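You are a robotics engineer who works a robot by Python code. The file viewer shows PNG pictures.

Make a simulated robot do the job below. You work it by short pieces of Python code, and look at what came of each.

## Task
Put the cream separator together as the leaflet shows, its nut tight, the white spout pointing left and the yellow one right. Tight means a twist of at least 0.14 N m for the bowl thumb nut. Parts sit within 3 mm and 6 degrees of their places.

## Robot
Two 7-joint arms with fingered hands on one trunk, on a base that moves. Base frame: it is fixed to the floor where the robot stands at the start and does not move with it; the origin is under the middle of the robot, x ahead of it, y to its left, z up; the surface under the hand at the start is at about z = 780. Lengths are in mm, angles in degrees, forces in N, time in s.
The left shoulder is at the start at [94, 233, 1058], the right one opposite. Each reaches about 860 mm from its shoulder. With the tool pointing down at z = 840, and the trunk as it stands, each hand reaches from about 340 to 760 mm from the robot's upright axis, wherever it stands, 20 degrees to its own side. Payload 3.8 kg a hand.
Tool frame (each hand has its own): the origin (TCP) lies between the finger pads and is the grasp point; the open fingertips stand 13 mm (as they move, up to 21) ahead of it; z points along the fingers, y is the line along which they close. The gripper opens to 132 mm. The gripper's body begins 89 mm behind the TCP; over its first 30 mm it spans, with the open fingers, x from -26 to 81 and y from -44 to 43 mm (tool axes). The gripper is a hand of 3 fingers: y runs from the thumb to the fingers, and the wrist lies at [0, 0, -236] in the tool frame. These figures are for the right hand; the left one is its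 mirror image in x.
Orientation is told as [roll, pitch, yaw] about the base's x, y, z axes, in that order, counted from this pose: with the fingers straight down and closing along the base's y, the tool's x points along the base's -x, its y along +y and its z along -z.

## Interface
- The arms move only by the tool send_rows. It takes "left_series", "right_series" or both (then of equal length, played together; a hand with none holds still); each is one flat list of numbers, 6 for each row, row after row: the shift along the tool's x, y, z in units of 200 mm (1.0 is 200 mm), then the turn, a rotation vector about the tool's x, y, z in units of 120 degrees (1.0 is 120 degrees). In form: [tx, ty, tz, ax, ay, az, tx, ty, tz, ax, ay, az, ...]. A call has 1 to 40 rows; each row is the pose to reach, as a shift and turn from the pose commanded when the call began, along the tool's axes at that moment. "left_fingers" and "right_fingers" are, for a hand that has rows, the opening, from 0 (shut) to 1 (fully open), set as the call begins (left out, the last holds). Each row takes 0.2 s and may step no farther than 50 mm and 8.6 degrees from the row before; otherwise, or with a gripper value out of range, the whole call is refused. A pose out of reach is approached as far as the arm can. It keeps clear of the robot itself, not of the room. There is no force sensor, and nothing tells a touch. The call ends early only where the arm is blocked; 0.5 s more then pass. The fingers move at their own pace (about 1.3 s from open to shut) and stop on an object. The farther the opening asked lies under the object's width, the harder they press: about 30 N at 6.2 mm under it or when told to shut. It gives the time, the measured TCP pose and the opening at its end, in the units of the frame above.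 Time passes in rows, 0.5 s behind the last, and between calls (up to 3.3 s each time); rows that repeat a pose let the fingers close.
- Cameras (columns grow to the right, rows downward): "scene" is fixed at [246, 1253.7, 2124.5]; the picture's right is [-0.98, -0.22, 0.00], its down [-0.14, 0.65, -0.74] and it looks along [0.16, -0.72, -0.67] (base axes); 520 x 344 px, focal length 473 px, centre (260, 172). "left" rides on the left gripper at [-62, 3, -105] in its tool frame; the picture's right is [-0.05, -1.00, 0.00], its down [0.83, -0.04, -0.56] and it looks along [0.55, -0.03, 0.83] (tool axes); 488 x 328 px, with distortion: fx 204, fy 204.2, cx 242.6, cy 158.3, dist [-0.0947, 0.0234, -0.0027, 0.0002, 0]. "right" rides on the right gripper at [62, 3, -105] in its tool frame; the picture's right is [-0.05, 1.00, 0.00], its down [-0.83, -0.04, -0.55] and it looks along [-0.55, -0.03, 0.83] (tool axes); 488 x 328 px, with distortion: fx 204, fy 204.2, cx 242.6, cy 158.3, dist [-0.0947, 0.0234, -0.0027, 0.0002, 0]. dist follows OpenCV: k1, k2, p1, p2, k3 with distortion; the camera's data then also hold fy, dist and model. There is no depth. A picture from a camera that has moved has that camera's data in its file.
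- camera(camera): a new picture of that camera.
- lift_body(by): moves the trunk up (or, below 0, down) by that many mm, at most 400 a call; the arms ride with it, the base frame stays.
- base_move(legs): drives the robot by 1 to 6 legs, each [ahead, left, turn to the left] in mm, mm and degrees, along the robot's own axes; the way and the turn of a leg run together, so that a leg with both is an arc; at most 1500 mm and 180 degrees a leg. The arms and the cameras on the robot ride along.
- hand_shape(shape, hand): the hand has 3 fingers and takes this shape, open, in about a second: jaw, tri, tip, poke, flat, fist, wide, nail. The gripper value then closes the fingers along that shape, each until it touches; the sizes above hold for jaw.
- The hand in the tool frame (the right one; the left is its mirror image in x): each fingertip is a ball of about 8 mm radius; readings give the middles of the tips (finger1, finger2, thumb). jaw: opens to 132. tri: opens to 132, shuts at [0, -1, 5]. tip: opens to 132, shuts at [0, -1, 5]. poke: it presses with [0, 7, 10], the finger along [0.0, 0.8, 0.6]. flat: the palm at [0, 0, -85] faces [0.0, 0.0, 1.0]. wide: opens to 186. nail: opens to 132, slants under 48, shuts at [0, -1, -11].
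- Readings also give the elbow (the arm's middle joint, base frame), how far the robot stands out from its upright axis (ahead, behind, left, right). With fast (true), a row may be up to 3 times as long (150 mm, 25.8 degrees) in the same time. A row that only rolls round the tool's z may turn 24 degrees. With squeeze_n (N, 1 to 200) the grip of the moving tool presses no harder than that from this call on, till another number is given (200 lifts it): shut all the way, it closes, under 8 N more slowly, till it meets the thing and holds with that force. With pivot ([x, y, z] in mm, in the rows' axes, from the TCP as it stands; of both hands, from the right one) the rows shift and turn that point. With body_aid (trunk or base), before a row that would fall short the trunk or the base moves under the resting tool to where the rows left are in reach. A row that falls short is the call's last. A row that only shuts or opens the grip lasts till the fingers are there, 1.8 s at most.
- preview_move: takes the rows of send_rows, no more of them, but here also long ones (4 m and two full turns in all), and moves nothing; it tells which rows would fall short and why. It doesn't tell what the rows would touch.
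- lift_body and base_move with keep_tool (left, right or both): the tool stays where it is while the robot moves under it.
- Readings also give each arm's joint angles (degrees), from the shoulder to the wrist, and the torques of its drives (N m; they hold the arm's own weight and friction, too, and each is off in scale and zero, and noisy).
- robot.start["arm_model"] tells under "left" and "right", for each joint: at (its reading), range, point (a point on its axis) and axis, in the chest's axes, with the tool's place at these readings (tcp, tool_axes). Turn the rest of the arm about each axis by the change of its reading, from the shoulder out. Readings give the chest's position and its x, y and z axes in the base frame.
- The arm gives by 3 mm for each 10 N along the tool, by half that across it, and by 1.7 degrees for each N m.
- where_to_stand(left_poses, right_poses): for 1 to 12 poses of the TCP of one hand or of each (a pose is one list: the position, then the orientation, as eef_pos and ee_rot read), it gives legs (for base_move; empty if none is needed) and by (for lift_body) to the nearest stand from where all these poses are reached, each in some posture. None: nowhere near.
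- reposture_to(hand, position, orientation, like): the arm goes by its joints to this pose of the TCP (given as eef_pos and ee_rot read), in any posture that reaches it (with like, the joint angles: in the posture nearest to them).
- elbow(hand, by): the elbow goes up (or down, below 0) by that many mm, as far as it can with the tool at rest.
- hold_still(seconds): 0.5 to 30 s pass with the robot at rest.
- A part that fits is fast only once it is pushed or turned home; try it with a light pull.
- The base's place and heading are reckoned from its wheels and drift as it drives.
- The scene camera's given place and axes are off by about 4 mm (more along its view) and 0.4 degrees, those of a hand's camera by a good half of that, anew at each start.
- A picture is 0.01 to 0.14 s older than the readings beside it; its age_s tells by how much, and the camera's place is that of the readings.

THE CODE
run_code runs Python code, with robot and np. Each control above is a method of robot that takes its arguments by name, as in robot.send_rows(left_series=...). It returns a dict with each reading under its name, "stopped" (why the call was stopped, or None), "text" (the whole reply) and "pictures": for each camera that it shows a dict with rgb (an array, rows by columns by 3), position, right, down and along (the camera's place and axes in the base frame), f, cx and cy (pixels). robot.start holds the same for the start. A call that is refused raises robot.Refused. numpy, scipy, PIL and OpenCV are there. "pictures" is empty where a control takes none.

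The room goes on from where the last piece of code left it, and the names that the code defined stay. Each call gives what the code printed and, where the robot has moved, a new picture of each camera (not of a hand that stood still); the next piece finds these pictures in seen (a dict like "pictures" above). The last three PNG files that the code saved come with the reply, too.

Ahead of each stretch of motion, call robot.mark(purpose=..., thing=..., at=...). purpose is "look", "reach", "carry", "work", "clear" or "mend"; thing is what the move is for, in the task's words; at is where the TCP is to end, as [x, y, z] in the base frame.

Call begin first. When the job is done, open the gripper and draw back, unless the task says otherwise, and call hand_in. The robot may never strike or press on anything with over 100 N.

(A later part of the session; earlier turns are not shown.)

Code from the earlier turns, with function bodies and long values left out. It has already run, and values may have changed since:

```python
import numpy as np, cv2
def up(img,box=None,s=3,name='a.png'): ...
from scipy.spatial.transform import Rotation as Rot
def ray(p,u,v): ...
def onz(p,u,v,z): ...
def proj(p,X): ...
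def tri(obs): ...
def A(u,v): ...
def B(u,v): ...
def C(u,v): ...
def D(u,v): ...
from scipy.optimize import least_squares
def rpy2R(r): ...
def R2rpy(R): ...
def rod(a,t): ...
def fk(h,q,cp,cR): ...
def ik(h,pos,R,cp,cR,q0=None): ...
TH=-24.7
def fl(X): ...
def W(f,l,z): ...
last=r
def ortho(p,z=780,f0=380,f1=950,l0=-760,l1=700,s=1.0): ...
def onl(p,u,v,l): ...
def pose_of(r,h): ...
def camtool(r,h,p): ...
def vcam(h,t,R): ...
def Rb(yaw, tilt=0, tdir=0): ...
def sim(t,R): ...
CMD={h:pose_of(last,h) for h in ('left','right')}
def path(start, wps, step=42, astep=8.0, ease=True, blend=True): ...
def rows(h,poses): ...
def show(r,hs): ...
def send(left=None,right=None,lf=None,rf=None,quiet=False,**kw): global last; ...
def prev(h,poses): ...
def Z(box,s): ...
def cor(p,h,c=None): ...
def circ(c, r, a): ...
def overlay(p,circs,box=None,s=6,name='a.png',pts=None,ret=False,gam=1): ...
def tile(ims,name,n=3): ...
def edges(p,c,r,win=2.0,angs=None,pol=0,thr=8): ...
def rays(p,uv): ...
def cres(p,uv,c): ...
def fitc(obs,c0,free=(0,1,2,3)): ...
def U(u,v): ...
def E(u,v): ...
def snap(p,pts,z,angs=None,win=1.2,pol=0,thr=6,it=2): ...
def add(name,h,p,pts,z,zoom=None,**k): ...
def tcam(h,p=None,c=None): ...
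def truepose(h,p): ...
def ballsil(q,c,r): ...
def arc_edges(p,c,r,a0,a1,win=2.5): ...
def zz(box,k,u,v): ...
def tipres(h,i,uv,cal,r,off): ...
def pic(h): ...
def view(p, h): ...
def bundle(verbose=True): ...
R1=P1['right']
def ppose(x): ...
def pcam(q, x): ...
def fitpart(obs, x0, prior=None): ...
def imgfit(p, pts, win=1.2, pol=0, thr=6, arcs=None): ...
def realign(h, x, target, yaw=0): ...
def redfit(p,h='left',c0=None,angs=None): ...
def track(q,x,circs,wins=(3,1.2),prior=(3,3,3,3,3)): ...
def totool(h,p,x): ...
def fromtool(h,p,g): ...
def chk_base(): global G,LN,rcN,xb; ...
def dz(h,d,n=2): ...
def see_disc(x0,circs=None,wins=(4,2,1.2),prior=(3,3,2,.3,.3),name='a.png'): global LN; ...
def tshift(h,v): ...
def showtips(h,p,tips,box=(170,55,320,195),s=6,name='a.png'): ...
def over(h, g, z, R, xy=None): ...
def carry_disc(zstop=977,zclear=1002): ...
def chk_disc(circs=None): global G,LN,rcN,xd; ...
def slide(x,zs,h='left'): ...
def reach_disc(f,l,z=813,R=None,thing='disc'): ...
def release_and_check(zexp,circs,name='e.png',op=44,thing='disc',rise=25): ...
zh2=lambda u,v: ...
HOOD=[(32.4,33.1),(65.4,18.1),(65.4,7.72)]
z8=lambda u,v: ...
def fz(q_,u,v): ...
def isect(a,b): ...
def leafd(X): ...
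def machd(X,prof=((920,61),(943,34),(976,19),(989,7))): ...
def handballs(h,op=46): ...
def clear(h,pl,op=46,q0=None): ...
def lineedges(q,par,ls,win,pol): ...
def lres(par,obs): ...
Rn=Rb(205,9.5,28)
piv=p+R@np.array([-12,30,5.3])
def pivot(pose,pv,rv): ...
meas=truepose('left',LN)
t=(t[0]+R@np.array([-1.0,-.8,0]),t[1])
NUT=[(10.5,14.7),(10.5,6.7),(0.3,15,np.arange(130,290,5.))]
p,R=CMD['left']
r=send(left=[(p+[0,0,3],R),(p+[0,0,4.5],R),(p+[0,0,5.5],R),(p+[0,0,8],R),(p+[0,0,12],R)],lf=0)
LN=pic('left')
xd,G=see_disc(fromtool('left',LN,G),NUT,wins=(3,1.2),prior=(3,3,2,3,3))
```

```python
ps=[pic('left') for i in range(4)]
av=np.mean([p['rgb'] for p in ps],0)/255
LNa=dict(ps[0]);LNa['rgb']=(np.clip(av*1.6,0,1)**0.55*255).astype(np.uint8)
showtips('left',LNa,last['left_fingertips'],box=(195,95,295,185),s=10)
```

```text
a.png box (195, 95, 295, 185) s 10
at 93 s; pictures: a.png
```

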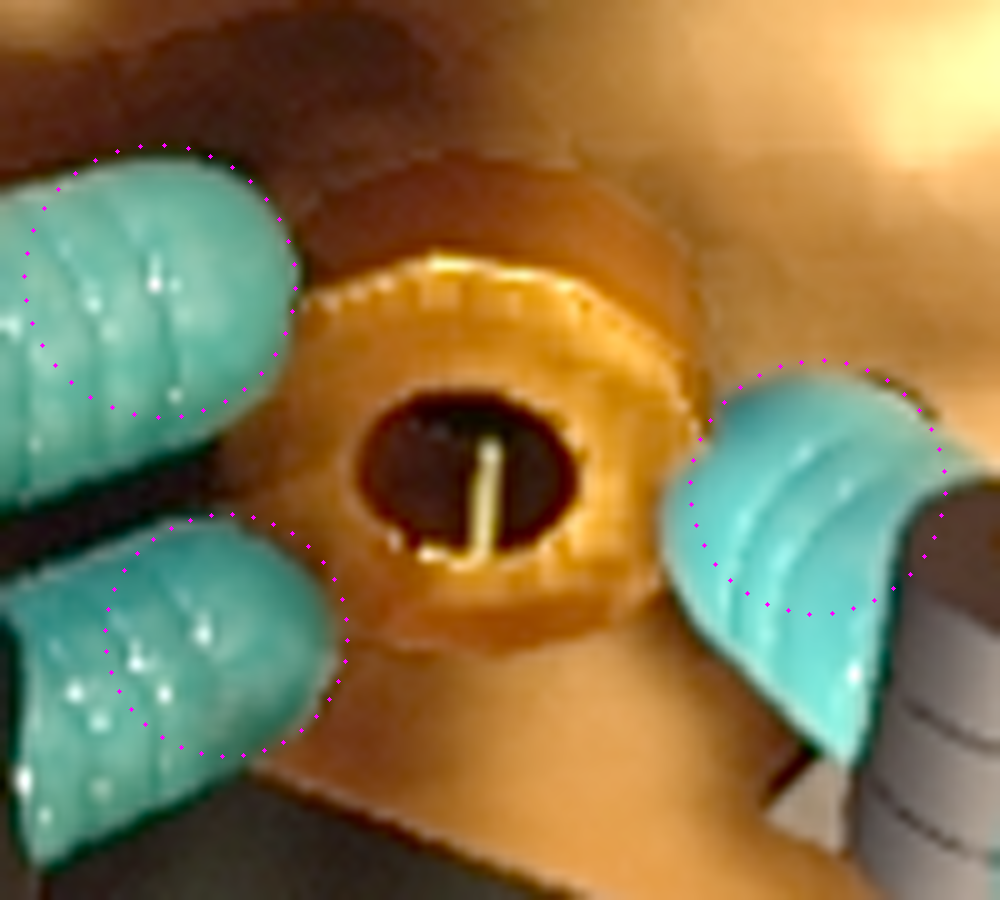

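```python
zt=Z((195,95),10);q=cor(LNa,'left')
e_hole=imgfit(LNa,[zt(*a) for a in [(358,470),(400,408),(465,390),(545,412),(580,475),(540,540),(470,556),(395,532)]],pol=1)
e_top=np.array([zt(*a) for a in [(310,298),(370,275),(435,255),(510,263),(580,281),(640,325),(690,390),(620,620),(560,642),(490,655),(420,652),(360,645),(218,470)]])
e_bot=np.array([zt(*a) for a in [(310,215),(380,175),(450,152),(520,157),(590,172),(650,215),(690,265)]])
x0=fromtool('left',LNa,(np.array([-2.4,1.4,14.5]),np.array([.14,.02,-.99])))
for hh in (10.5,12):
    xn=fitpart([(q,e_hole,hh,6.55),(q,e_top,hh,14.75),(q,e_bot,0.3,14.75)],x0,prior=(3,3,3,5,5));g=totool('left',LNa,xn);print(hh,g,[round(float((np.array(c)-g[0])@g[1]-hh),1) for c in last['left_fingertips']])
overlay(pcam(q,xn),[[0,0,12,6.55],[0,0,12,14.75],[0,0,.3,14.75]],box=(195,95,295,185),s=9)
```

```text
part [801.35 116.36 790.24   4.47  -0.56] sd [0.29 0.22 0.41 0.56 0.74] rms [0.45, 0.73, 0.63]
10.5 (array([-4.09,  0.95, 12.74]), array([ 0.2 ,  0.05, -0.98])) [-3.3, 1.1, -3.2]
part [802.98 117.31 786.63   3.02  -1.86] sd [0.23 0.2  0.34 0.48 0.68] rms [0.41, 0.64, 0.43]
12 (array([-2.71,  0.74, 16.57]), array([ 0.17,  0.06, -0.98])) [-0.7, 2.9, -1.4]
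a.png box (195, 95, 295, 185) s 9
at 93 s; pictures: a.png
```

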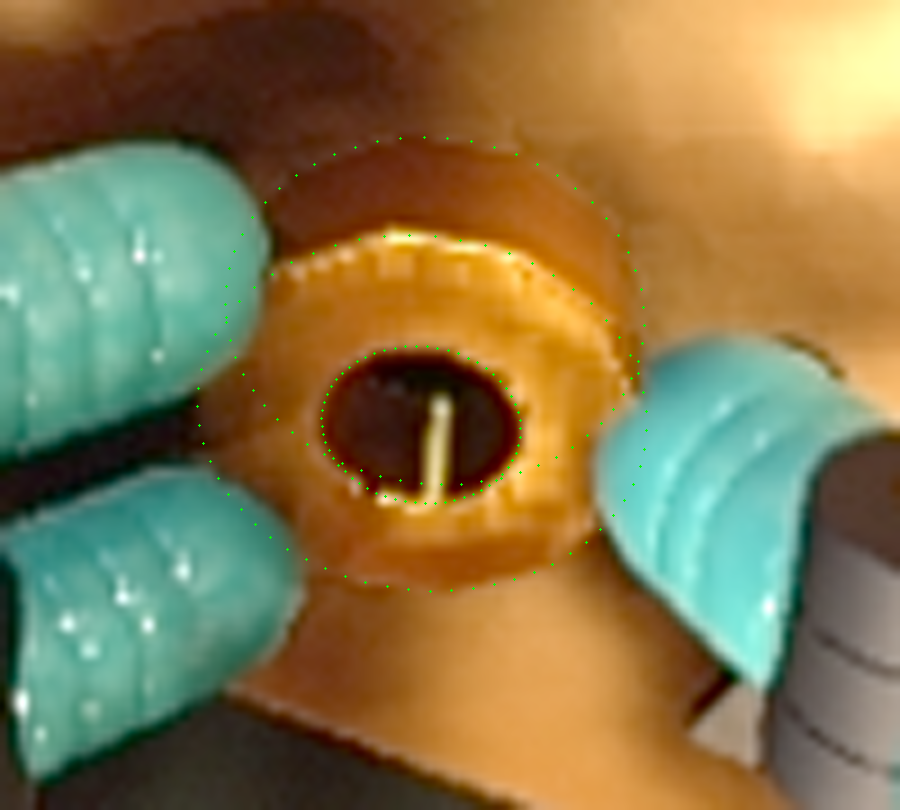

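```python
G=(np.array([-3.1,.8,15.5]),np.array([.175,.055,-.983]));G=(G[0],G[1]/np.linalg.norm(G[1]))
def upright(g,yaw):
    R=Rb(yaw);a=R@g[1];ax=np.cross(a,[0,0,1.]);return rod(ax,np.arcsin(np.linalg.norm(ax)))@R
Ru=upright(G,182)
end=over('left',G,995,Ru,xy=[639.5,6.2])
pl=path(CMD['left'],[(W(799,108,835),Rn,16),(W(793,90,865),Rn,22),(W(783,66,935),Rb(200,9,28)),(W(735,33,1018),Rb(190,10,15)),(end+W(14,3,18),Ru,26),(end,Ru,10)],step=30)
clear('left',pl,op=22);print(prev('left',pl))
```

```text
[801. 116. 811.] leaf hand/arm 24.0 25.0 mach 38.0 123.0 fmax 842.0 q [124.  38. -94.  62. -83.  77. 162.] 0.0
[800. 111. 826.] leaf hand/arm 28.0 37.0 mach 32.0 123.0 fmax 840.0 q [125.  38. -94.  63. -83.  78. 164.] 0.0
[798. 104. 841.] leaf hand/arm 27.0 51.0 mach 29.0 125.0 fmax 838.0 q [127.  38. -93.  63. -82.  79. 165.] 0.0
[794.  94. 859.] leaf hand/arm 30.0 66.0 mach 32.0 130.0 fmax 834.0 q [129.  37. -93.  63. -82.  81. 165.] 0.0
[791.  84. 882.] leaf hand/arm 36.0 84.0 mach 47.0 139.0 fmax 830.0 q [131.  36. -92.  62. -80.  83. 164.] 0.0
[787.  75. 908.] leaf hand/arm 36.0 105.0 mach 51.0 152.0 fmax 825.0 q [133.  35. -91.  61. -79.  86. 162.] 0.0
[781.  66. 934.] leaf hand/arm 43.0 127.0 mach 59.0 166.0 fmax 818.0 q [135.  35. -90.  60. -78.  89. 160.] 0.0
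[770.  57. 958.] leaf hand/arm 55.0 151.0 mach 66.0 180.0 fmax 805.0 q [138.  35. -89.  62. -77.  90. 159.] 0.0
[756.  48. 981.] leaf hand/arm 67.0 177.0 mach 67.0 195.0 fmax 790.0 q [140.  36. -88.  64. -76.  92. 159.] 0.0
[ 743.   39. 1003.] leaf hand/arm 83.0 200.0 mach 73.0 211.0 fmax 774.0 q [142.  36. -87.  66. -75.  93. 158.] 0.0
[ 725.   31. 1018.] leaf hand/arm 101.0 220.0 mach 60.0 222.0 fmax 754.0 q [143.  38. -85.  70. -74.  94. 159.] 0.0
[ 702.   24. 1022.] leaf hand/arm 118.0 235.0 mach 45.0 227.0 fmax 730.0 q [144.  40. -84.  76. -73.  93. 161.] 0.0
[ 679.   18. 1025.] leaf hand/arm 136.0 249.0 mach 30.0 232.0 fmax 705.0 q [144.  42. -83.  82. -72.  92. 163.] 0.0
[ 659.   12. 1026.] leaf hand/arm 151.0 260.0 mach 25.0 234.0 fmax 684.0 q [144.  44. -81.  87. -71.  90. 165.] 0.0
[ 648.   10. 1022.] leaf hand/arm 158.0 264.0 mach 20.0 231.0 fmax 673.0 q [144.  44. -81.  90. -71.  90. 167.] 0.0
[ 643.    8. 1014.] leaf hand/arm 159.0 263.0 mach 15.0 225.0 fmax 667.0 q [144.  44. -81.  92. -71.  89. 168.] 0.0
[ 640.    8. 1011.] leaf hand/arm 160.0 263.0 mach 13.0 222.0 fmax 664.0 q [144.  45. -81.  93. -72.  88. 169.] 0.0
every row is in reach
left fingertips at the last pose, as now bent (base frame): [[566.0, -274.0, 1005.0], [589.0, -281.0, 1009.0], [592.0, -243.0, 1006.0]]
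at 93 s; pictures: scene
```

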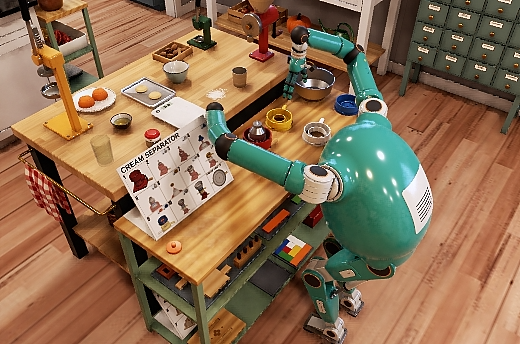

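```python
Ru=upright(G,176)
end=over('left',G,995,Ru,xy=[639.5,6.2])
pl=path(CMD['left'],[(W(799,108,835),Rn,16),(W(793,90,865),Rn,22),(W(783,66,935),Rb(200,9,28)),(W(735,33,1018),Rb(188,10,15)),(end+W(14,3,18),Ru,26),(end,Ru,10)],step=30)
r=send(left=pl)
LN=pic('left');rcN=redfit(LN,c0=[639.6,6.3]);q=cor(LN,'left')
xh,pts=track(q,[rcN[0]-.5,rcN[1],910+rcN[2]-920,0,0],[(*HOOD[0],np.arange(100,260,5.)),(*HOOD[1],np.arange(120,240,5.))],wins=(2,1.2),prior=(1,1,.5,.2,.2))
x0=fromtool('left',LN,G);print(x0)
overlay(pcam(q,x0),[[0,0,12,6.55],[0,0,12,14.75],[0,0,.3,14.75]],box=(195,80,295,185),s=10,pts=pts)
```

```text
left fl [ 638.64    6.68 1010.8 ] rpy [  3.3  10.  151.5] w 20.5 err(fl) [-1.32 -1.16  0.06] rot [-0.05  0.12 -0.1 ]
  q [142.0, 44.9, -80.0, 93.3, -72.1, 88.0, 163.0] tau [14.82, 4.83, 6.48, -2.51, -0.03, -0.16, 0.05]
  tips [[-12.2, 19.2, 4.7], [11.4, 15.9, 4.8], [-0.9, -19.3, 4.8]]
stopped None t 96.7 base [132.9, -51.7, -21.4] chest [178.5, -71.8, 1049.0]
red [640.35   6.06 918.79] 0.1067484181489872 84
part [639.4    5.82 909.5    0.16  -0.05] [(28, 0.11), (20, 0.23)]
[640.49   5.06 993.92   0.28  -0.01]
a.png box (195, 80, 295, 185) s 10
at 97 s; pictures: scene, left, a.png
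```

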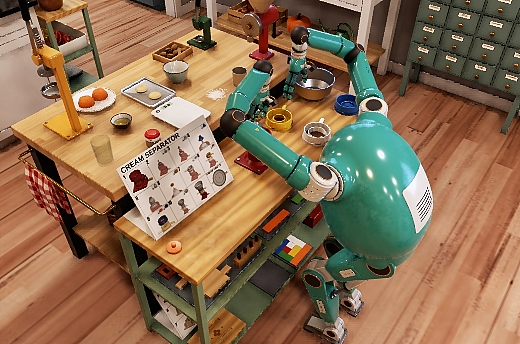

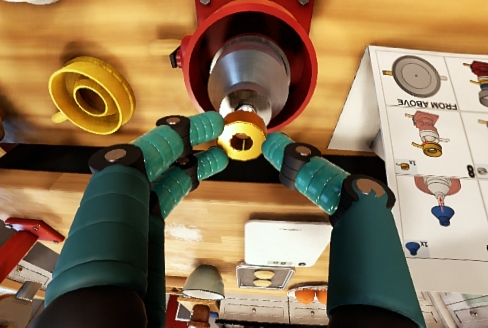

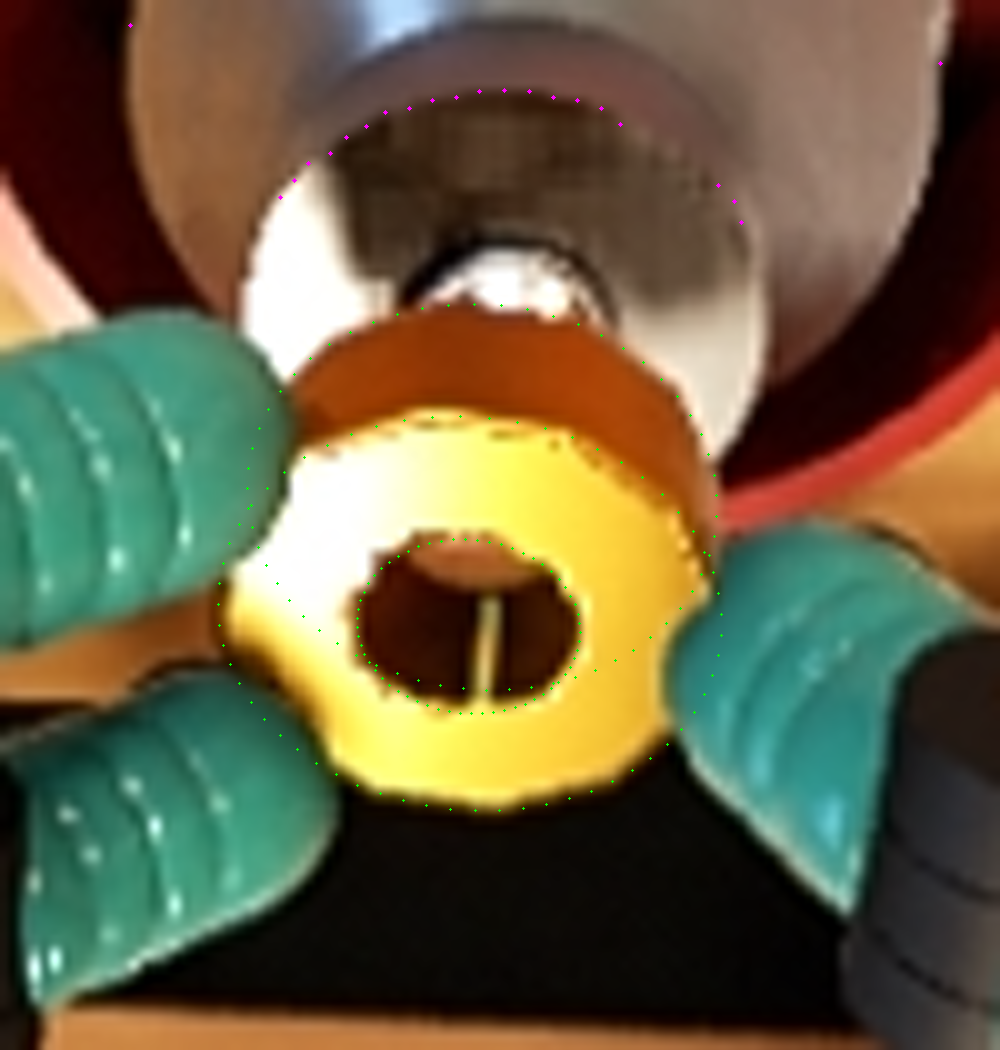

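```python
zt=Z((195,80),10);Lnut1=LN
e_hole=imgfit(LN,[zt(*a) for a in [(352,620),(385,555),(460,533),(540,557),(580,625),(545,690),(470,708),(385,685)]],pol=1,arcs=[(320,215)])
e_top=np.array([zt(*a) for a in [(300,447),(370,425),(435,408),(505,418),(575,430),(635,472),(680,515),(708,590),(660,742),(615,778),(555,797),(495,811),(430,802),(365,795),(225,620)]])
e_bot=np.array([zt(*a) for a in [(295,380),(335,340),(395,320),(455,303),(520,313),(585,325),(635,365),(678,400),(700,455)]])
e_hb=np.array([zt(*a) for a in [(410,555),(450,580),(500,588),(545,575)]])
def f(x):
    qq=pcam(q,x[:5]);return np.concatenate([cres(qq,e_hole,[0,0,x[5],x[6]])*.5,cres(qq,e_top,[0,0,x[5],14.8])*.7,cres(qq,e_bot,[0,0,0,14.8])*.7,cres(qq,e_hb,[0,0,0,x[6]])*.5])
s=least_squares(f,np.r_[x0,12,6.6],loss='soft_l1',f_scale=.3);xn=s.x[:5];print(s.x,np.sqrt(np.diag(np.linalg.inv(s.jac.T@s.jac)))*.3,np.std(s.fun))
g=totool('left',LN,xn);print(g)
e_post=np.array([zt(*a) for a in [(425,295),(455,262),(510,248),(565,262),(598,300)]])
e_hh=np.array([zt(*a) for a in [(400,300),(435,255),(510,228),(580,255),(618,315)]])
print('hood hole',fitc([(q,e_hh)],[*xh[:2],xh[2]+65.4,7.72],(0,1)),'post ring',fitc([(q,e_post)],[*xh[:2],xh[2]+66,6.5],(0,1)))
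overlay(pcam(q,xn),[[0,0,s.x[5],s.x[6]],[0,0,0,s.x[6]],[0,0,s.x[5],14.8],[0,0,0,14.8]],box=(195,80,295,185),s=9)
```

```text
[642.81   4.77 990.65  -2.01  -0.61  12.56   6.71] [0.86 0.18 1.37 1.03 0.85 0.58 0.09] 0.27092159228775414
(array([-1.36,  0.73, 19.13]), array([ 0.14,  0.07, -0.99]))
hood hole (array([639.03,   5.8 , 974.9 ,   7.72]), 0.06770846170629277) post ring (array([638.78,   6.06, 975.5 ,   6.5 ]), 0.03474625692042105)
a.png box (195, 80, 295, 185) s 9
at 97 s; pictures: a.png
```

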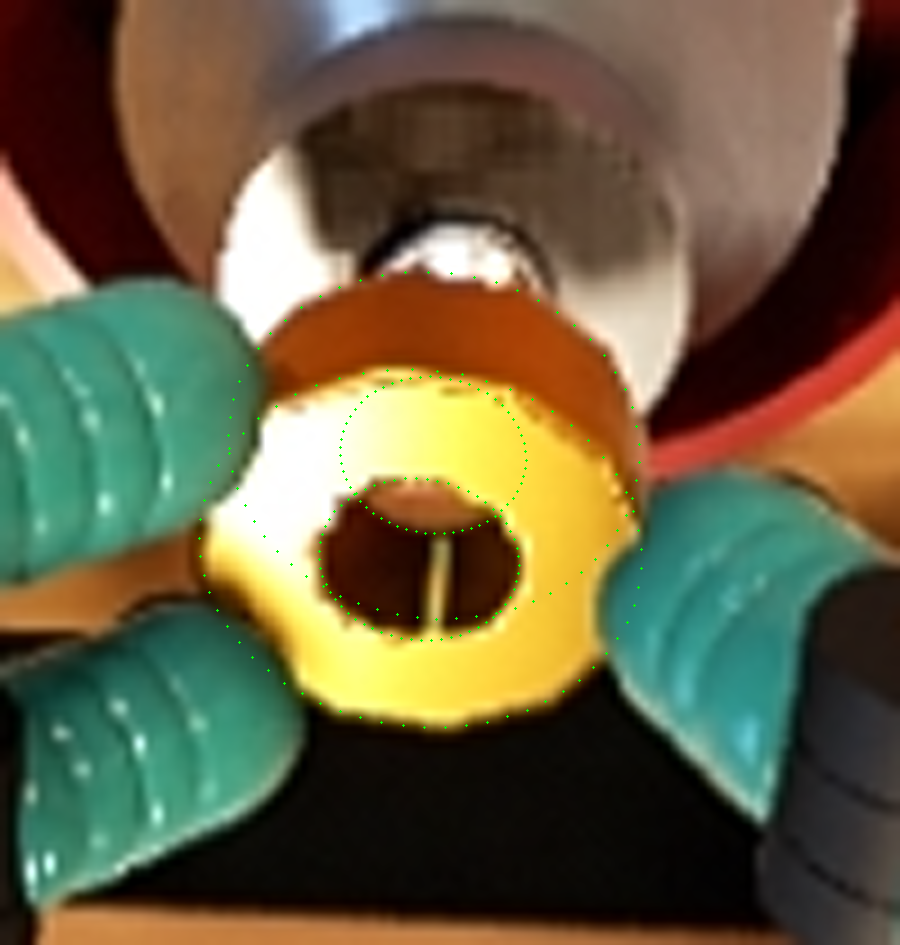

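```python
Rn1=pic('right');qr2=cor(Rn1,'right')
rcR=redfit(Rn1,'right',c0=[638,6])
dlt=np.r_[rcR-rcN,0,0];print(dlt)
a=overlay(pcam(qr2,xn+dlt),[[0,0,12.5,14.8],[0,0,0,14.8]],box=(410,105,488,190),s=10,ret=True)
b=overlay(pcam(qr2,x0+dlt),[[0,0,12,14.8],[0,0,0,14.8]],box=(410,105,488,190),s=10,ret=True)
tile([a,b],'a.png',2)
```

```text
red [637.85   5.58 920.54] 0.14893665361504732 55
[-2.5  -0.48  1.75  0.    0.  ]
at 97 s; pictures: a.png
```

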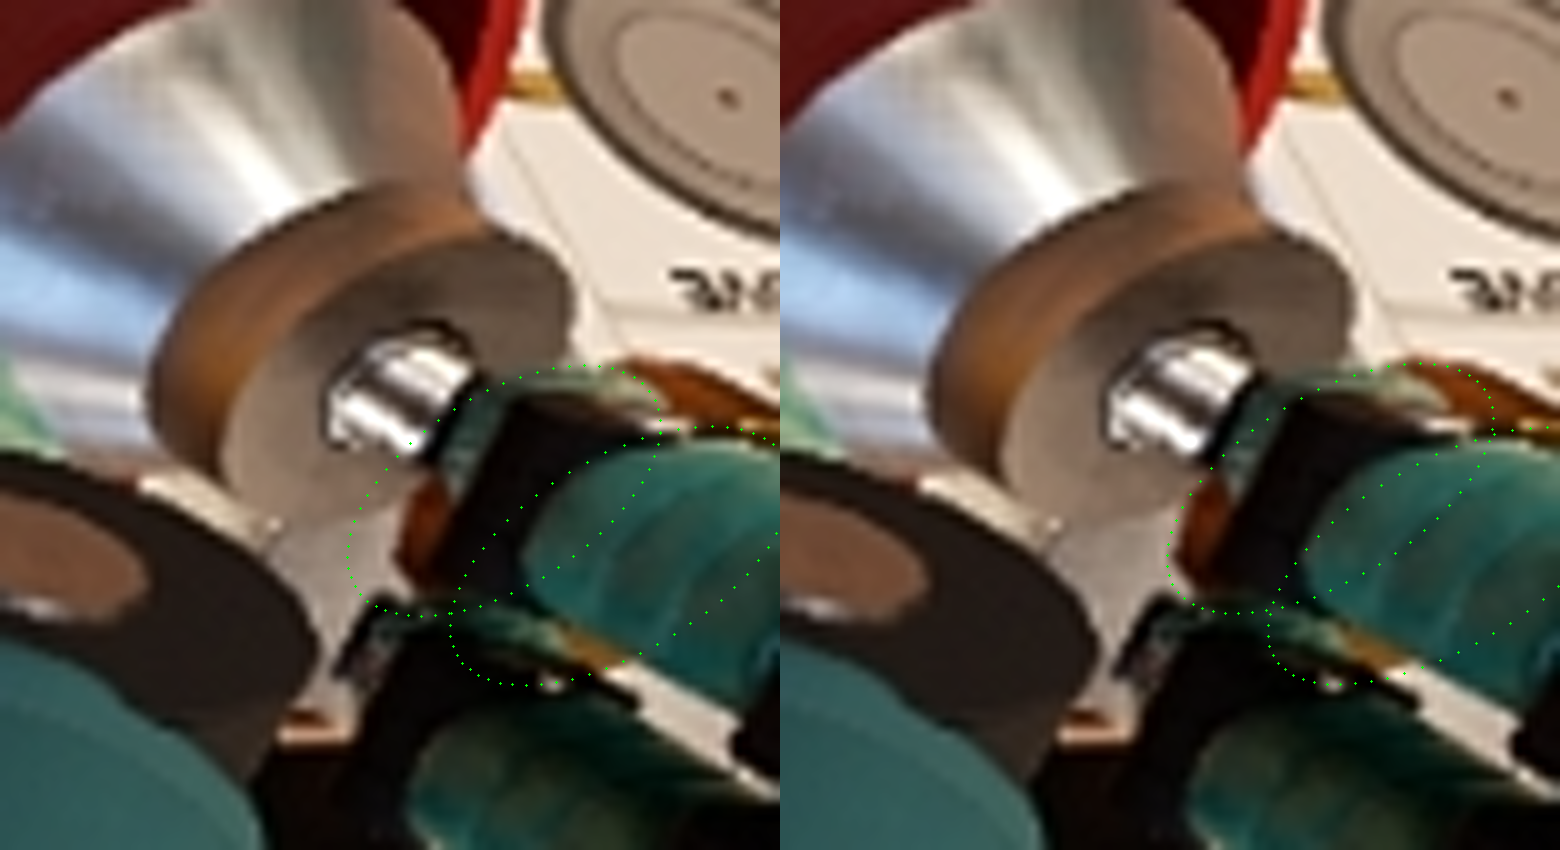

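```python
zq=Z((410,105),10)
eR_hood=imgfit(Rn1,[zq(*a) for a in [(222,455),(280,340),(380,258),(490,232),(570,285),(560,370),(260,522)]],arcs=[(130,340)])
eR_hole=np.array([zq(*a) for a in [(325,420),(345,368),(385,335),(430,318),(468,340),(335,445)]])
ch,e=fitc([(qr2,eR_hood)],[638,6,975.4,18.1],(0,1));print(ch,e,fitc([(qr2,eR_hole)],[638,6,975.4,7.72],(0,1)))
eL_hood=imgfit(LN,[zt(*a) for a in [(242,310),(300,172),(400,108),(500,88),(620,120),(740,215),(768,320),(745,430)]],arcs=[(170,30)])
cl,e=fitc([(q,eL_hood)],[639,6,975.4+rcN[2]-920+.5,18.1],(0,1));print(cl,e,fitc([(q,eL_hood)],cl,(0,1,2)))
dlt=np.r_[ch[:3]-cl[:3],0,0];print(dlt)
eR_nut=np.array([zq(*a) for a in [(395,552),(403,520),(422,482),(410,585),(612,362),(640,357)]])
def f(x):
    qq=pcam(q,x[:5]);return np.concatenate([cres(qq,e_hole,[0,0,x[5],x[6]])*.5,cres(qq,e_top,[0,0,x[5],x[7]])*.7,cres(qq,e_bot,[0,0,0,x[7]])*.7,cres(qq,e_hb,[0,0,0,x[6]])*.5,cres(pcam(qr2,x[:5]+dlt),eR_nut,[0,0,0,x[7]])*.7])
s=least_squares(f,np.r_[x0,12,6.6,14.6],loss='soft_l1',f_scale=.3);xn=s.x[:5];print(s.x,np.sqrt(np.diag(np.linalg.inv(s.jac.T@s.jac)))*.3,np.std(s.fun))
g=totool('left',LN,xn);print(g,'rel to hood top',xn[:3]-cl[:3])
overlay(pcam(qr2,xn+dlt),[[0,0,s.x[5],s.x[7]],[0,0,0,s.x[7]]],box=(410,105,488,190),s=10,pts=np.vstack([eR_hood,eR_nut]))
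```

```text
[637.36   6.1  975.4   18.1 ] 0.13006426891652412 (array([636.93,   6.11, 975.4 ,   7.72]), 0.28651516992146436)
[639.72   5.53 974.69  18.1 ] 0.20615339664817625 (array([639.6 ,   5.53, 974.96,  18.1 ]), 0.18324944068276647)
[-2.35  0.56  0.71  0.    0.  ]
[640.21   5.06 994.25  -1.94  -0.6   12.15   6.49  14.32] [0.18 0.16 0.26 0.96 0.82 0.38 0.08 0.14] 0.26340632414024623
(array([-3.32,  0.84, 15.13]), array([ 0.14,  0.07, -0.99])) rel to hood top [ 0.49 -0.47 19.56]
a.png box (410, 105, 488, 190) s 10
at 97 s; pictures: a.png
```

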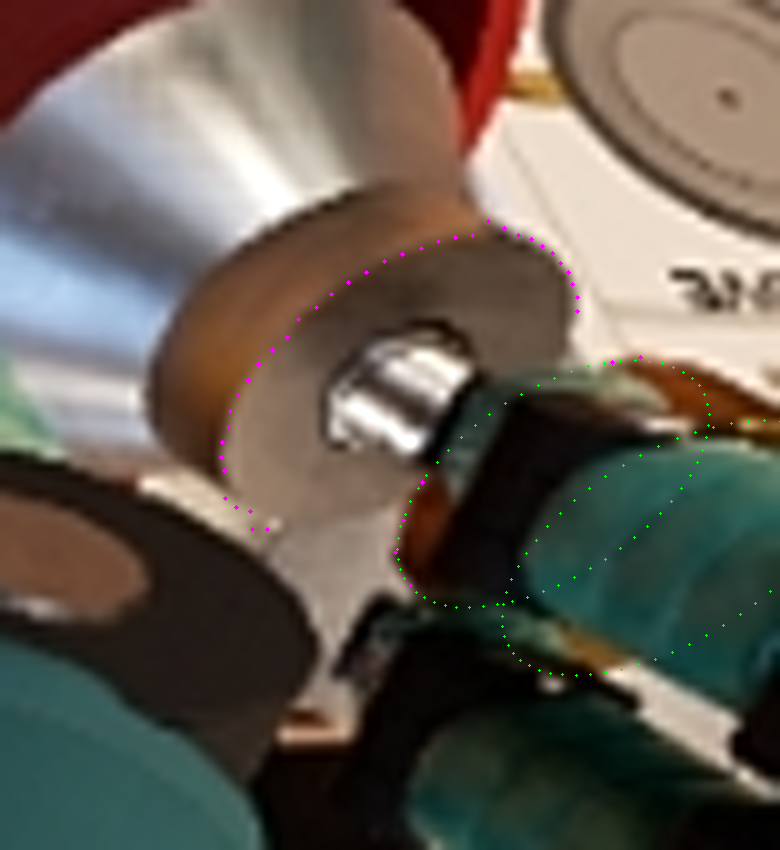

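```python
G=g;NUT=[(12.1,14.3),(12.1,6.5)]
xn2=xn.copy();xn2[3:]*=.75
zh0=cl[2]
t1=realign('left',xn2,[639.5,5.8,zh0+15.5]);t2=realign('left',xn2,[639.5,5.8,zh0+9])
r=send(left=path(CMD['left'],[(*t1,3),(*t2,2.5)],ease=False,blend=False))
def chk_nut(name='a.png',ang=None):
    global LN,rcN,xh
    LN=pic('left');rcN=redfit(LN,c0=[639.6,6.3]);q=cor(LN,'left')
    yaw=R2rpy(truepose('left',LN)[1])[2]-TH
    xh,pts=track(q,[rcN[0]-.5,rcN[1],910+rcN[2]-920,0,0],[(*HOOD[0],yaw+np.arange(-80,80,5.)),(*HOOD[1],yaw+np.arange(-40,40,5.))],wins=(2,1.2),prior=(1,1,.5,.2,.2))
    x0=fromtool('left',LN,G);print('nut (if unmoved in hand) rel hood top',x0[:3]-xh[:3]-[0,0,65.4],x0[3:],'rel red',x0[:3]-rcN-[0,0,55.4])
    a=overlay(pcam(q,x0),[[0,0,12.1,6.5],[0,0,12.1,14.3],[0,0,0,14.3]],box=(195,80,295,185),s=8,pts=pts,ret=True)
    Rn_=pic('right');b=overlay(cor(Rn_,'right'),[[*ch[:3],18.1]],box=(410,105,488,190),s=10,ret=True)
    tile([a,b],name,2);return Rn_
Rn2=chk_nut()
```

```text
left fl [ 639.32    8.31 1000.1 ] rpy [  3.8   8.5 151.7] w 20.4 err(fl) [-0.35 -0.4  -0.06] rot [0.03 0.16 0.02]
  q [140.6, 45.1, -80.2, 93.4, -71.9, 87.4, 162.8] tau [14.84, 4.89, 6.57, -2.38, 0.11, -0.12, 0.01]
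  tips [[-12.2, 19.2, 4.7], [11.4, 15.9, 4.8], [-0.9, -19.3, 4.8]]
stopped None t 97.8 base [132.9, -51.7, -21.4] chest [178.5, -71.8, 1049.0]
red [639.83   6.31 921.02] 0.147512066532604 85
part [638.92   6.14 911.1   -0.01  -0.03] [(26, 0.11), (16, 0.1)]
nut (if unmoved in hand) rel hood top [0.07 0.62 9.25] [-0.69 -0.14] rel red [-0.84  0.45  9.33]
at 98 s; pictures: scene, left, a.png
```

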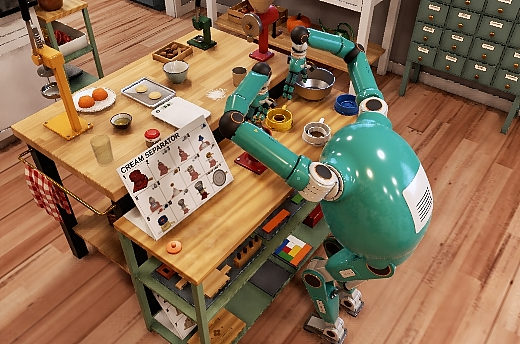

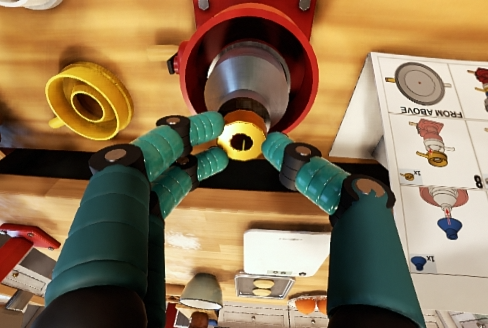

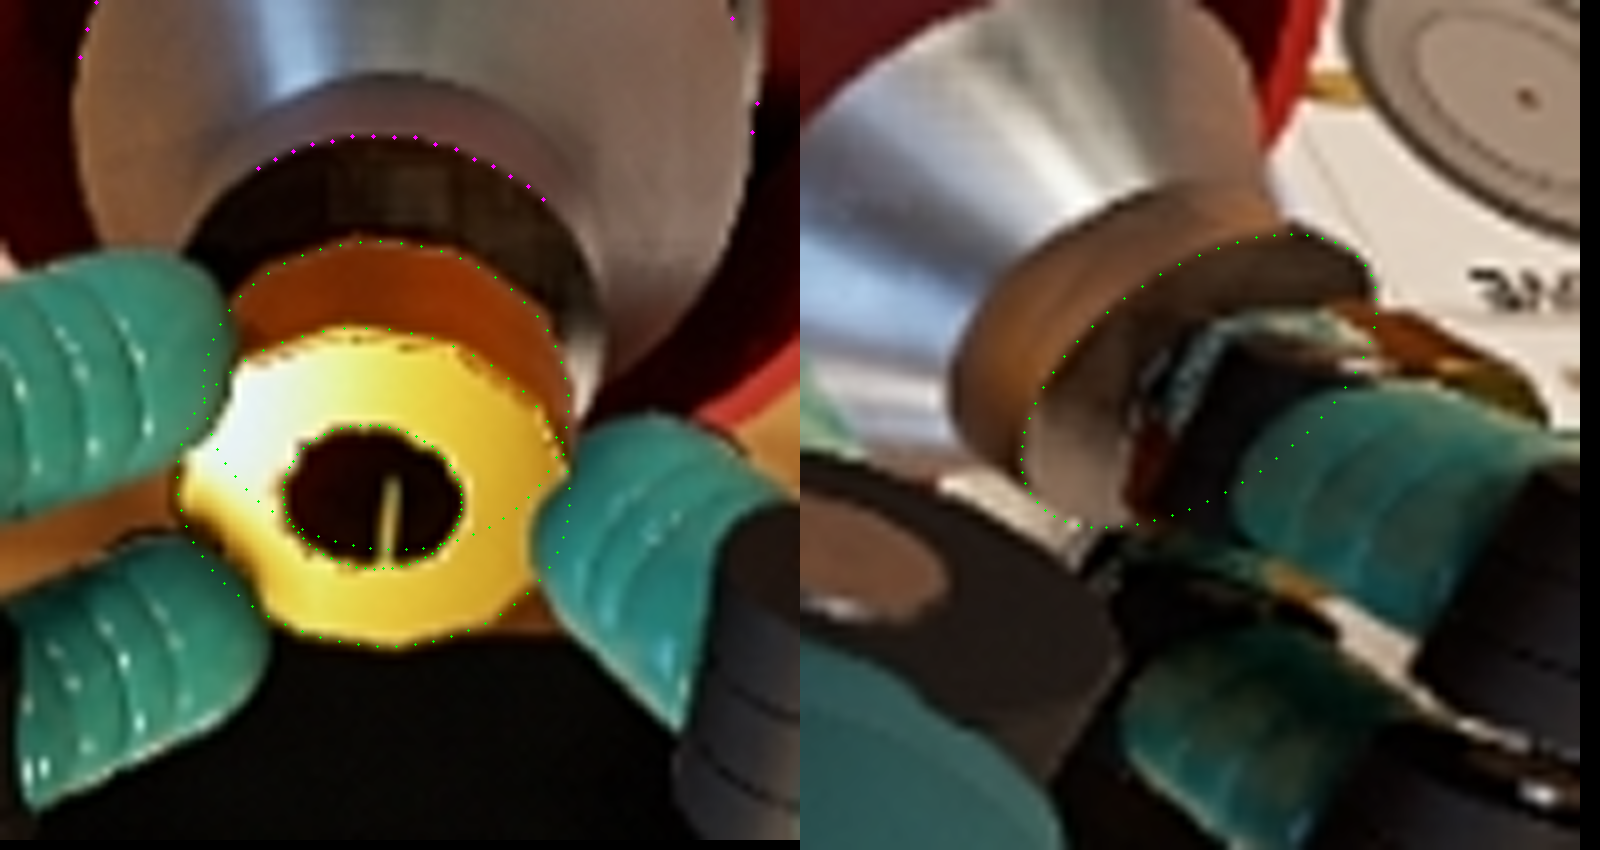

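```python
r=send(left=dz('left',-3,2))
Rn2=chk_nut()
```

```text
left fl [638.45   9.01 997.9 ] rpy [  3.8   8.6 151.7] w 20.4 err(fl) [-1.22  0.3   0.74] rot [-0.02  0.07  0.02]
  q [140.5, 45.2, -80.2, 93.9, -72.1, 87.1, 163.0] tau [14.46, 4.42, 5.84, -1.62, 0.34, 0.05, 0.03]
  tips [[-12.2, 19.2, 4.7], [11.4, 15.9, 4.8], [-0.9, -19.3, 4.8]]
stopped None t 98.5 base [132.9, -51.7, -21.4] chest [178.3, -71.7, 1049.0]
red [640.38   5.58 919.87] 0.09850674625219306 82
part [639.1    5.45 909.76  -0.16   0.24] [(27, 0.09), (16, 0.07)]
nut (if unmoved in hand) rel hood top [-0.38  0.89  7.42] [-0.79 -0.07] rel red [-1.66  0.76  7.32]
at 99 s; pictures: scene, a.png
```

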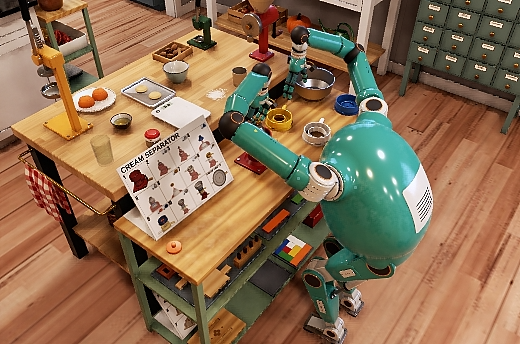

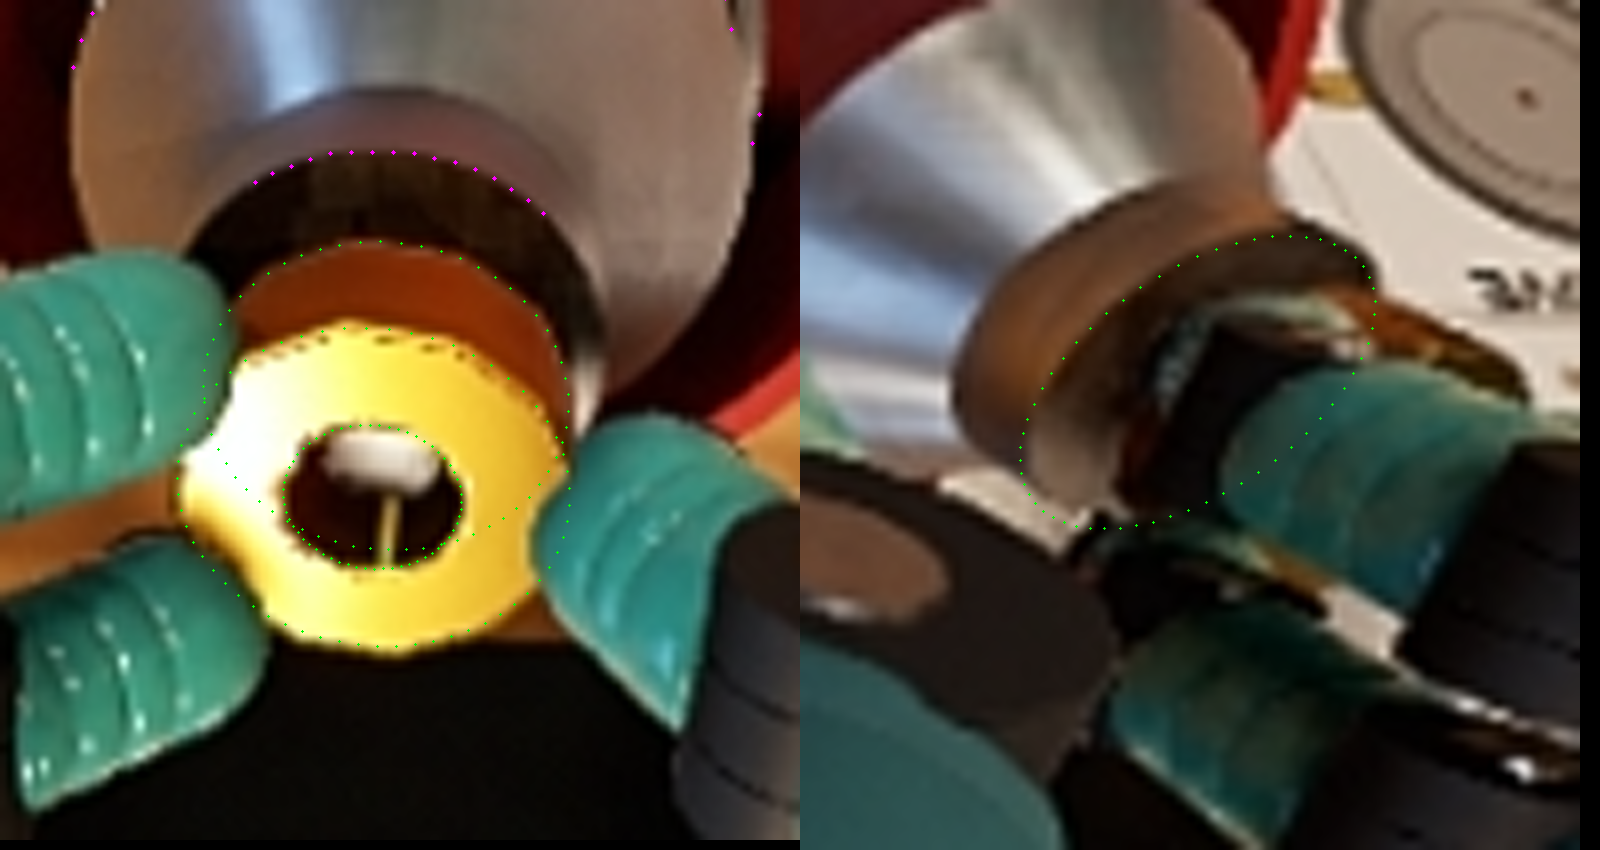

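```python
def screw(h,pv,deg,dzs,step=8,shift=np.zeros(3)):
    p,R=CMD[h];n=int(np.ceil(abs(deg)/step));o=[]
    for i in range(1,n+1):
        Q=rod(np.array([0,0,1.]),np.radians(deg*i/n));o.append((pv+Q@(p-pv)+[0,0,dzs*i/n]+shift*min(1,i/3),Q@R))
    return o
def nutpv(): return CMD['left'][0]+CMD['left'][1]@(G[0]+6*G[1])
pl=screw('left',nutpv(),-160,-1.3,shift=W(.7,-.4,0))
print(prev('left',pl))
robot.mark(purpose='work',thing='bowl thumb nut',at=[float(x) for x in pl[-1][0]])
r=send(left=pl)
Rn2=chk_nut()
```

```text
every row is in reach
left fingertips at the last pose, as now bent (base frame): [[595.0, -245.0, 991.0], [572.0, -244.0, 994.0], [578.0, -281.0, 991.0]]
left fl [638.4    4.81 997.9 ] rpy [ 3.8  8.9 -8.3] w 20.4 err(fl) [-0.22  0.35  2.04] rot [0.08 0.24 0.02]
  q [136.1, 34.2, -75.7, 71.0, -64.3, 104.6, -6.6] tau [15.65, 5.77, 5.78, -1.69, 0.14, 0.12, -0.01]
  tips [[-12.2, 19.2, 4.7], [11.4, 15.9, 4.8], [-0.9, -19.3, 4.8]]
stopped None t 103.0 base [132.9, -51.8, -21.4] chest [178.4, -71.8, 1048.9]
red [638.47   6.8  920.33] 0.09323687094269179 78
part [638.06   6.33 910.48  -0.2   -0.01] [(28, 0.1), (16, 0.05)]
nut (if unmoved in hand) rel hood top [0.45 0.95 6.33] [0.92 0.53] rel red [0.04 0.47 6.48]
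at 103 s; pictures: scene, left, a.png
```

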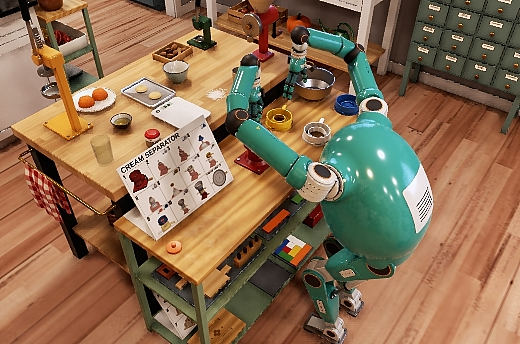

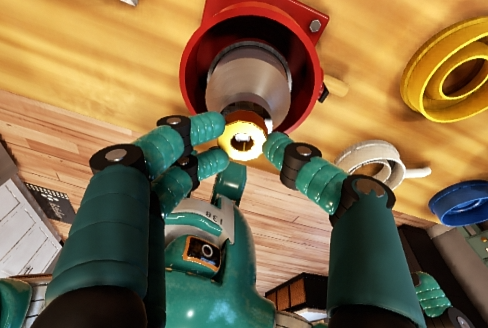

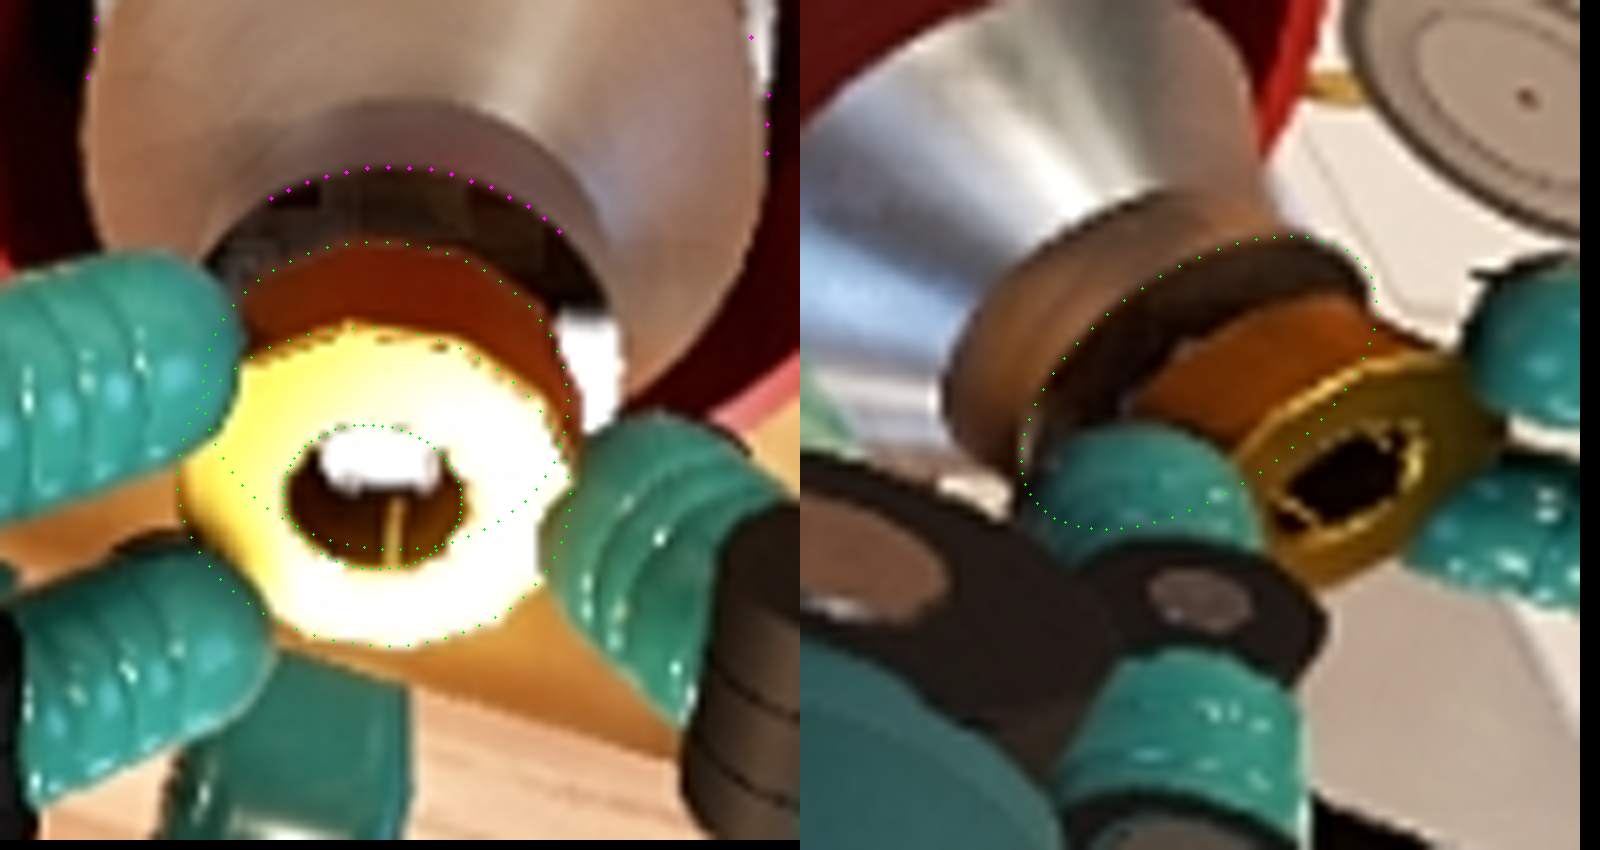

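```python
RnA=Rn2
pl=screw('left',nutpv(),-148,-1.2)
print(prev('left',pl))
r=send(left=pl)
Rn2=chk_nut()
```

```text
every row is in reach
left fingertips at the last pose, as now bent (base frame): [[580.0, -281.0, 990.0], [601.0, -270.0, 993.0], [576.0, -242.0, 990.0]]
left fl [638.1    9.29 997.3 ] rpy [   3.8    8.5 -156.4] w 20.7 err(fl) [-0.41  0.71  2.64] rot [-0.1   0.12 -0.08]
  q [136.1, 38.3, -72.7, 89.5, -79.1, 100.3, -143.0] tau [13.53, 5.29, 5.83, -1.1, 0.27, -0.22, -0.06]
  tips [[-12.2, 19.2, 4.7], [11.8, 16.5, 4.7], [-0.9, -19.3, 4.8]]
stopped None t 107.2 base [132.9, -51.8, -21.4] chest [178.5, -71.7, 1049.0]
red [638.94   7.53 920.07] 0.09917517868074002 79
part [638.22   6.96 910.12   0.11  -0.01] [(28, 0.12), (16, 0.06)]
nut (if unmoved in hand) rel hood top [ 1.02 -0.03  5.49] [-0.42 -0.7 ] rel red [ 0.31 -0.6   5.54]
at 107 s; pictures: scene, left, a.png
```

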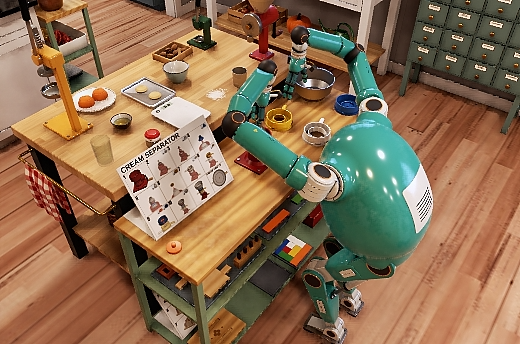

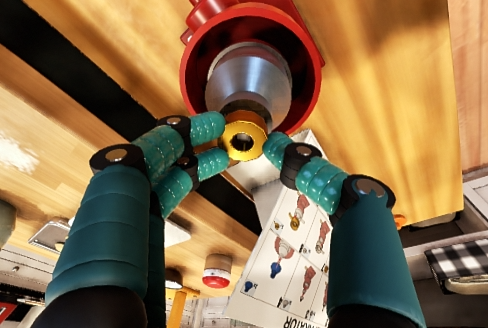

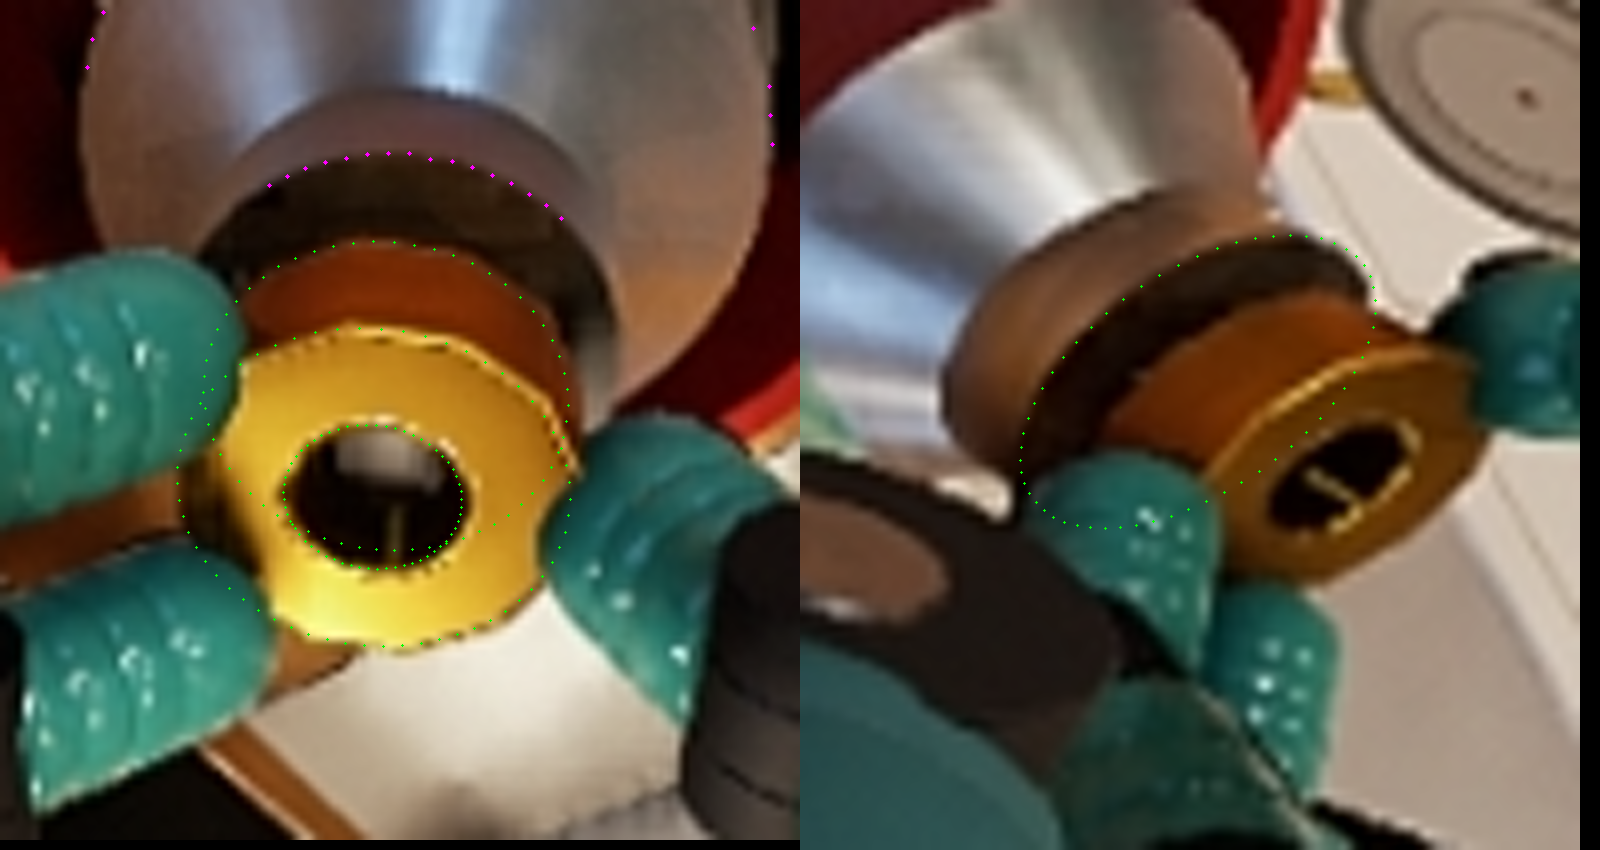

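```python
def nut_right(Rp,x0):
    q=cor(Rp,'right');pq=pcam(q,x0)
    x,pts=track(q,x0,[(12.1,6.6,np.arange(0,360,6.),1),(12.1,14.3,np.arange(-50,60,6.)),(0,14.3,np.arange(130,230,6.),np.array([1.,0,-1]))],wins=(1.5,1.),prior=(2,2,2,.3,.3))
    return x,overlay(pcam(q,x),[[0,0,12.1,6.6],[0,0,12.1,14.3],[0,0,0,14.3]],box=(425,120,488,175),s=13,pts=pts,ret=True)
xa,ia=nut_right(RnA,[637.4,6.1,982.5,0,0]);xb_,ib=nut_right(Rn2,[638,6.1,982,0,0])
tile([ia,ib],'a.png',2)
up(Rn2['rgb'],(270,40,488,200),5,'b.png')
print(np.abs(Rn2['rgb'][80:110,285:340].astype(int)-R1['rgb'][80:110,285:340]).mean())
```

```text
part [639.08   8.44 980.31   0.01   0.07] [(49, 0.45), (10, 0.26)]
part [641.73  13.86 975.58  -1.39  -0.04] [(59, 0.16), (17, 0.42)]
7.971313131313131
at 107 s; pictures: a.png, b.png
```

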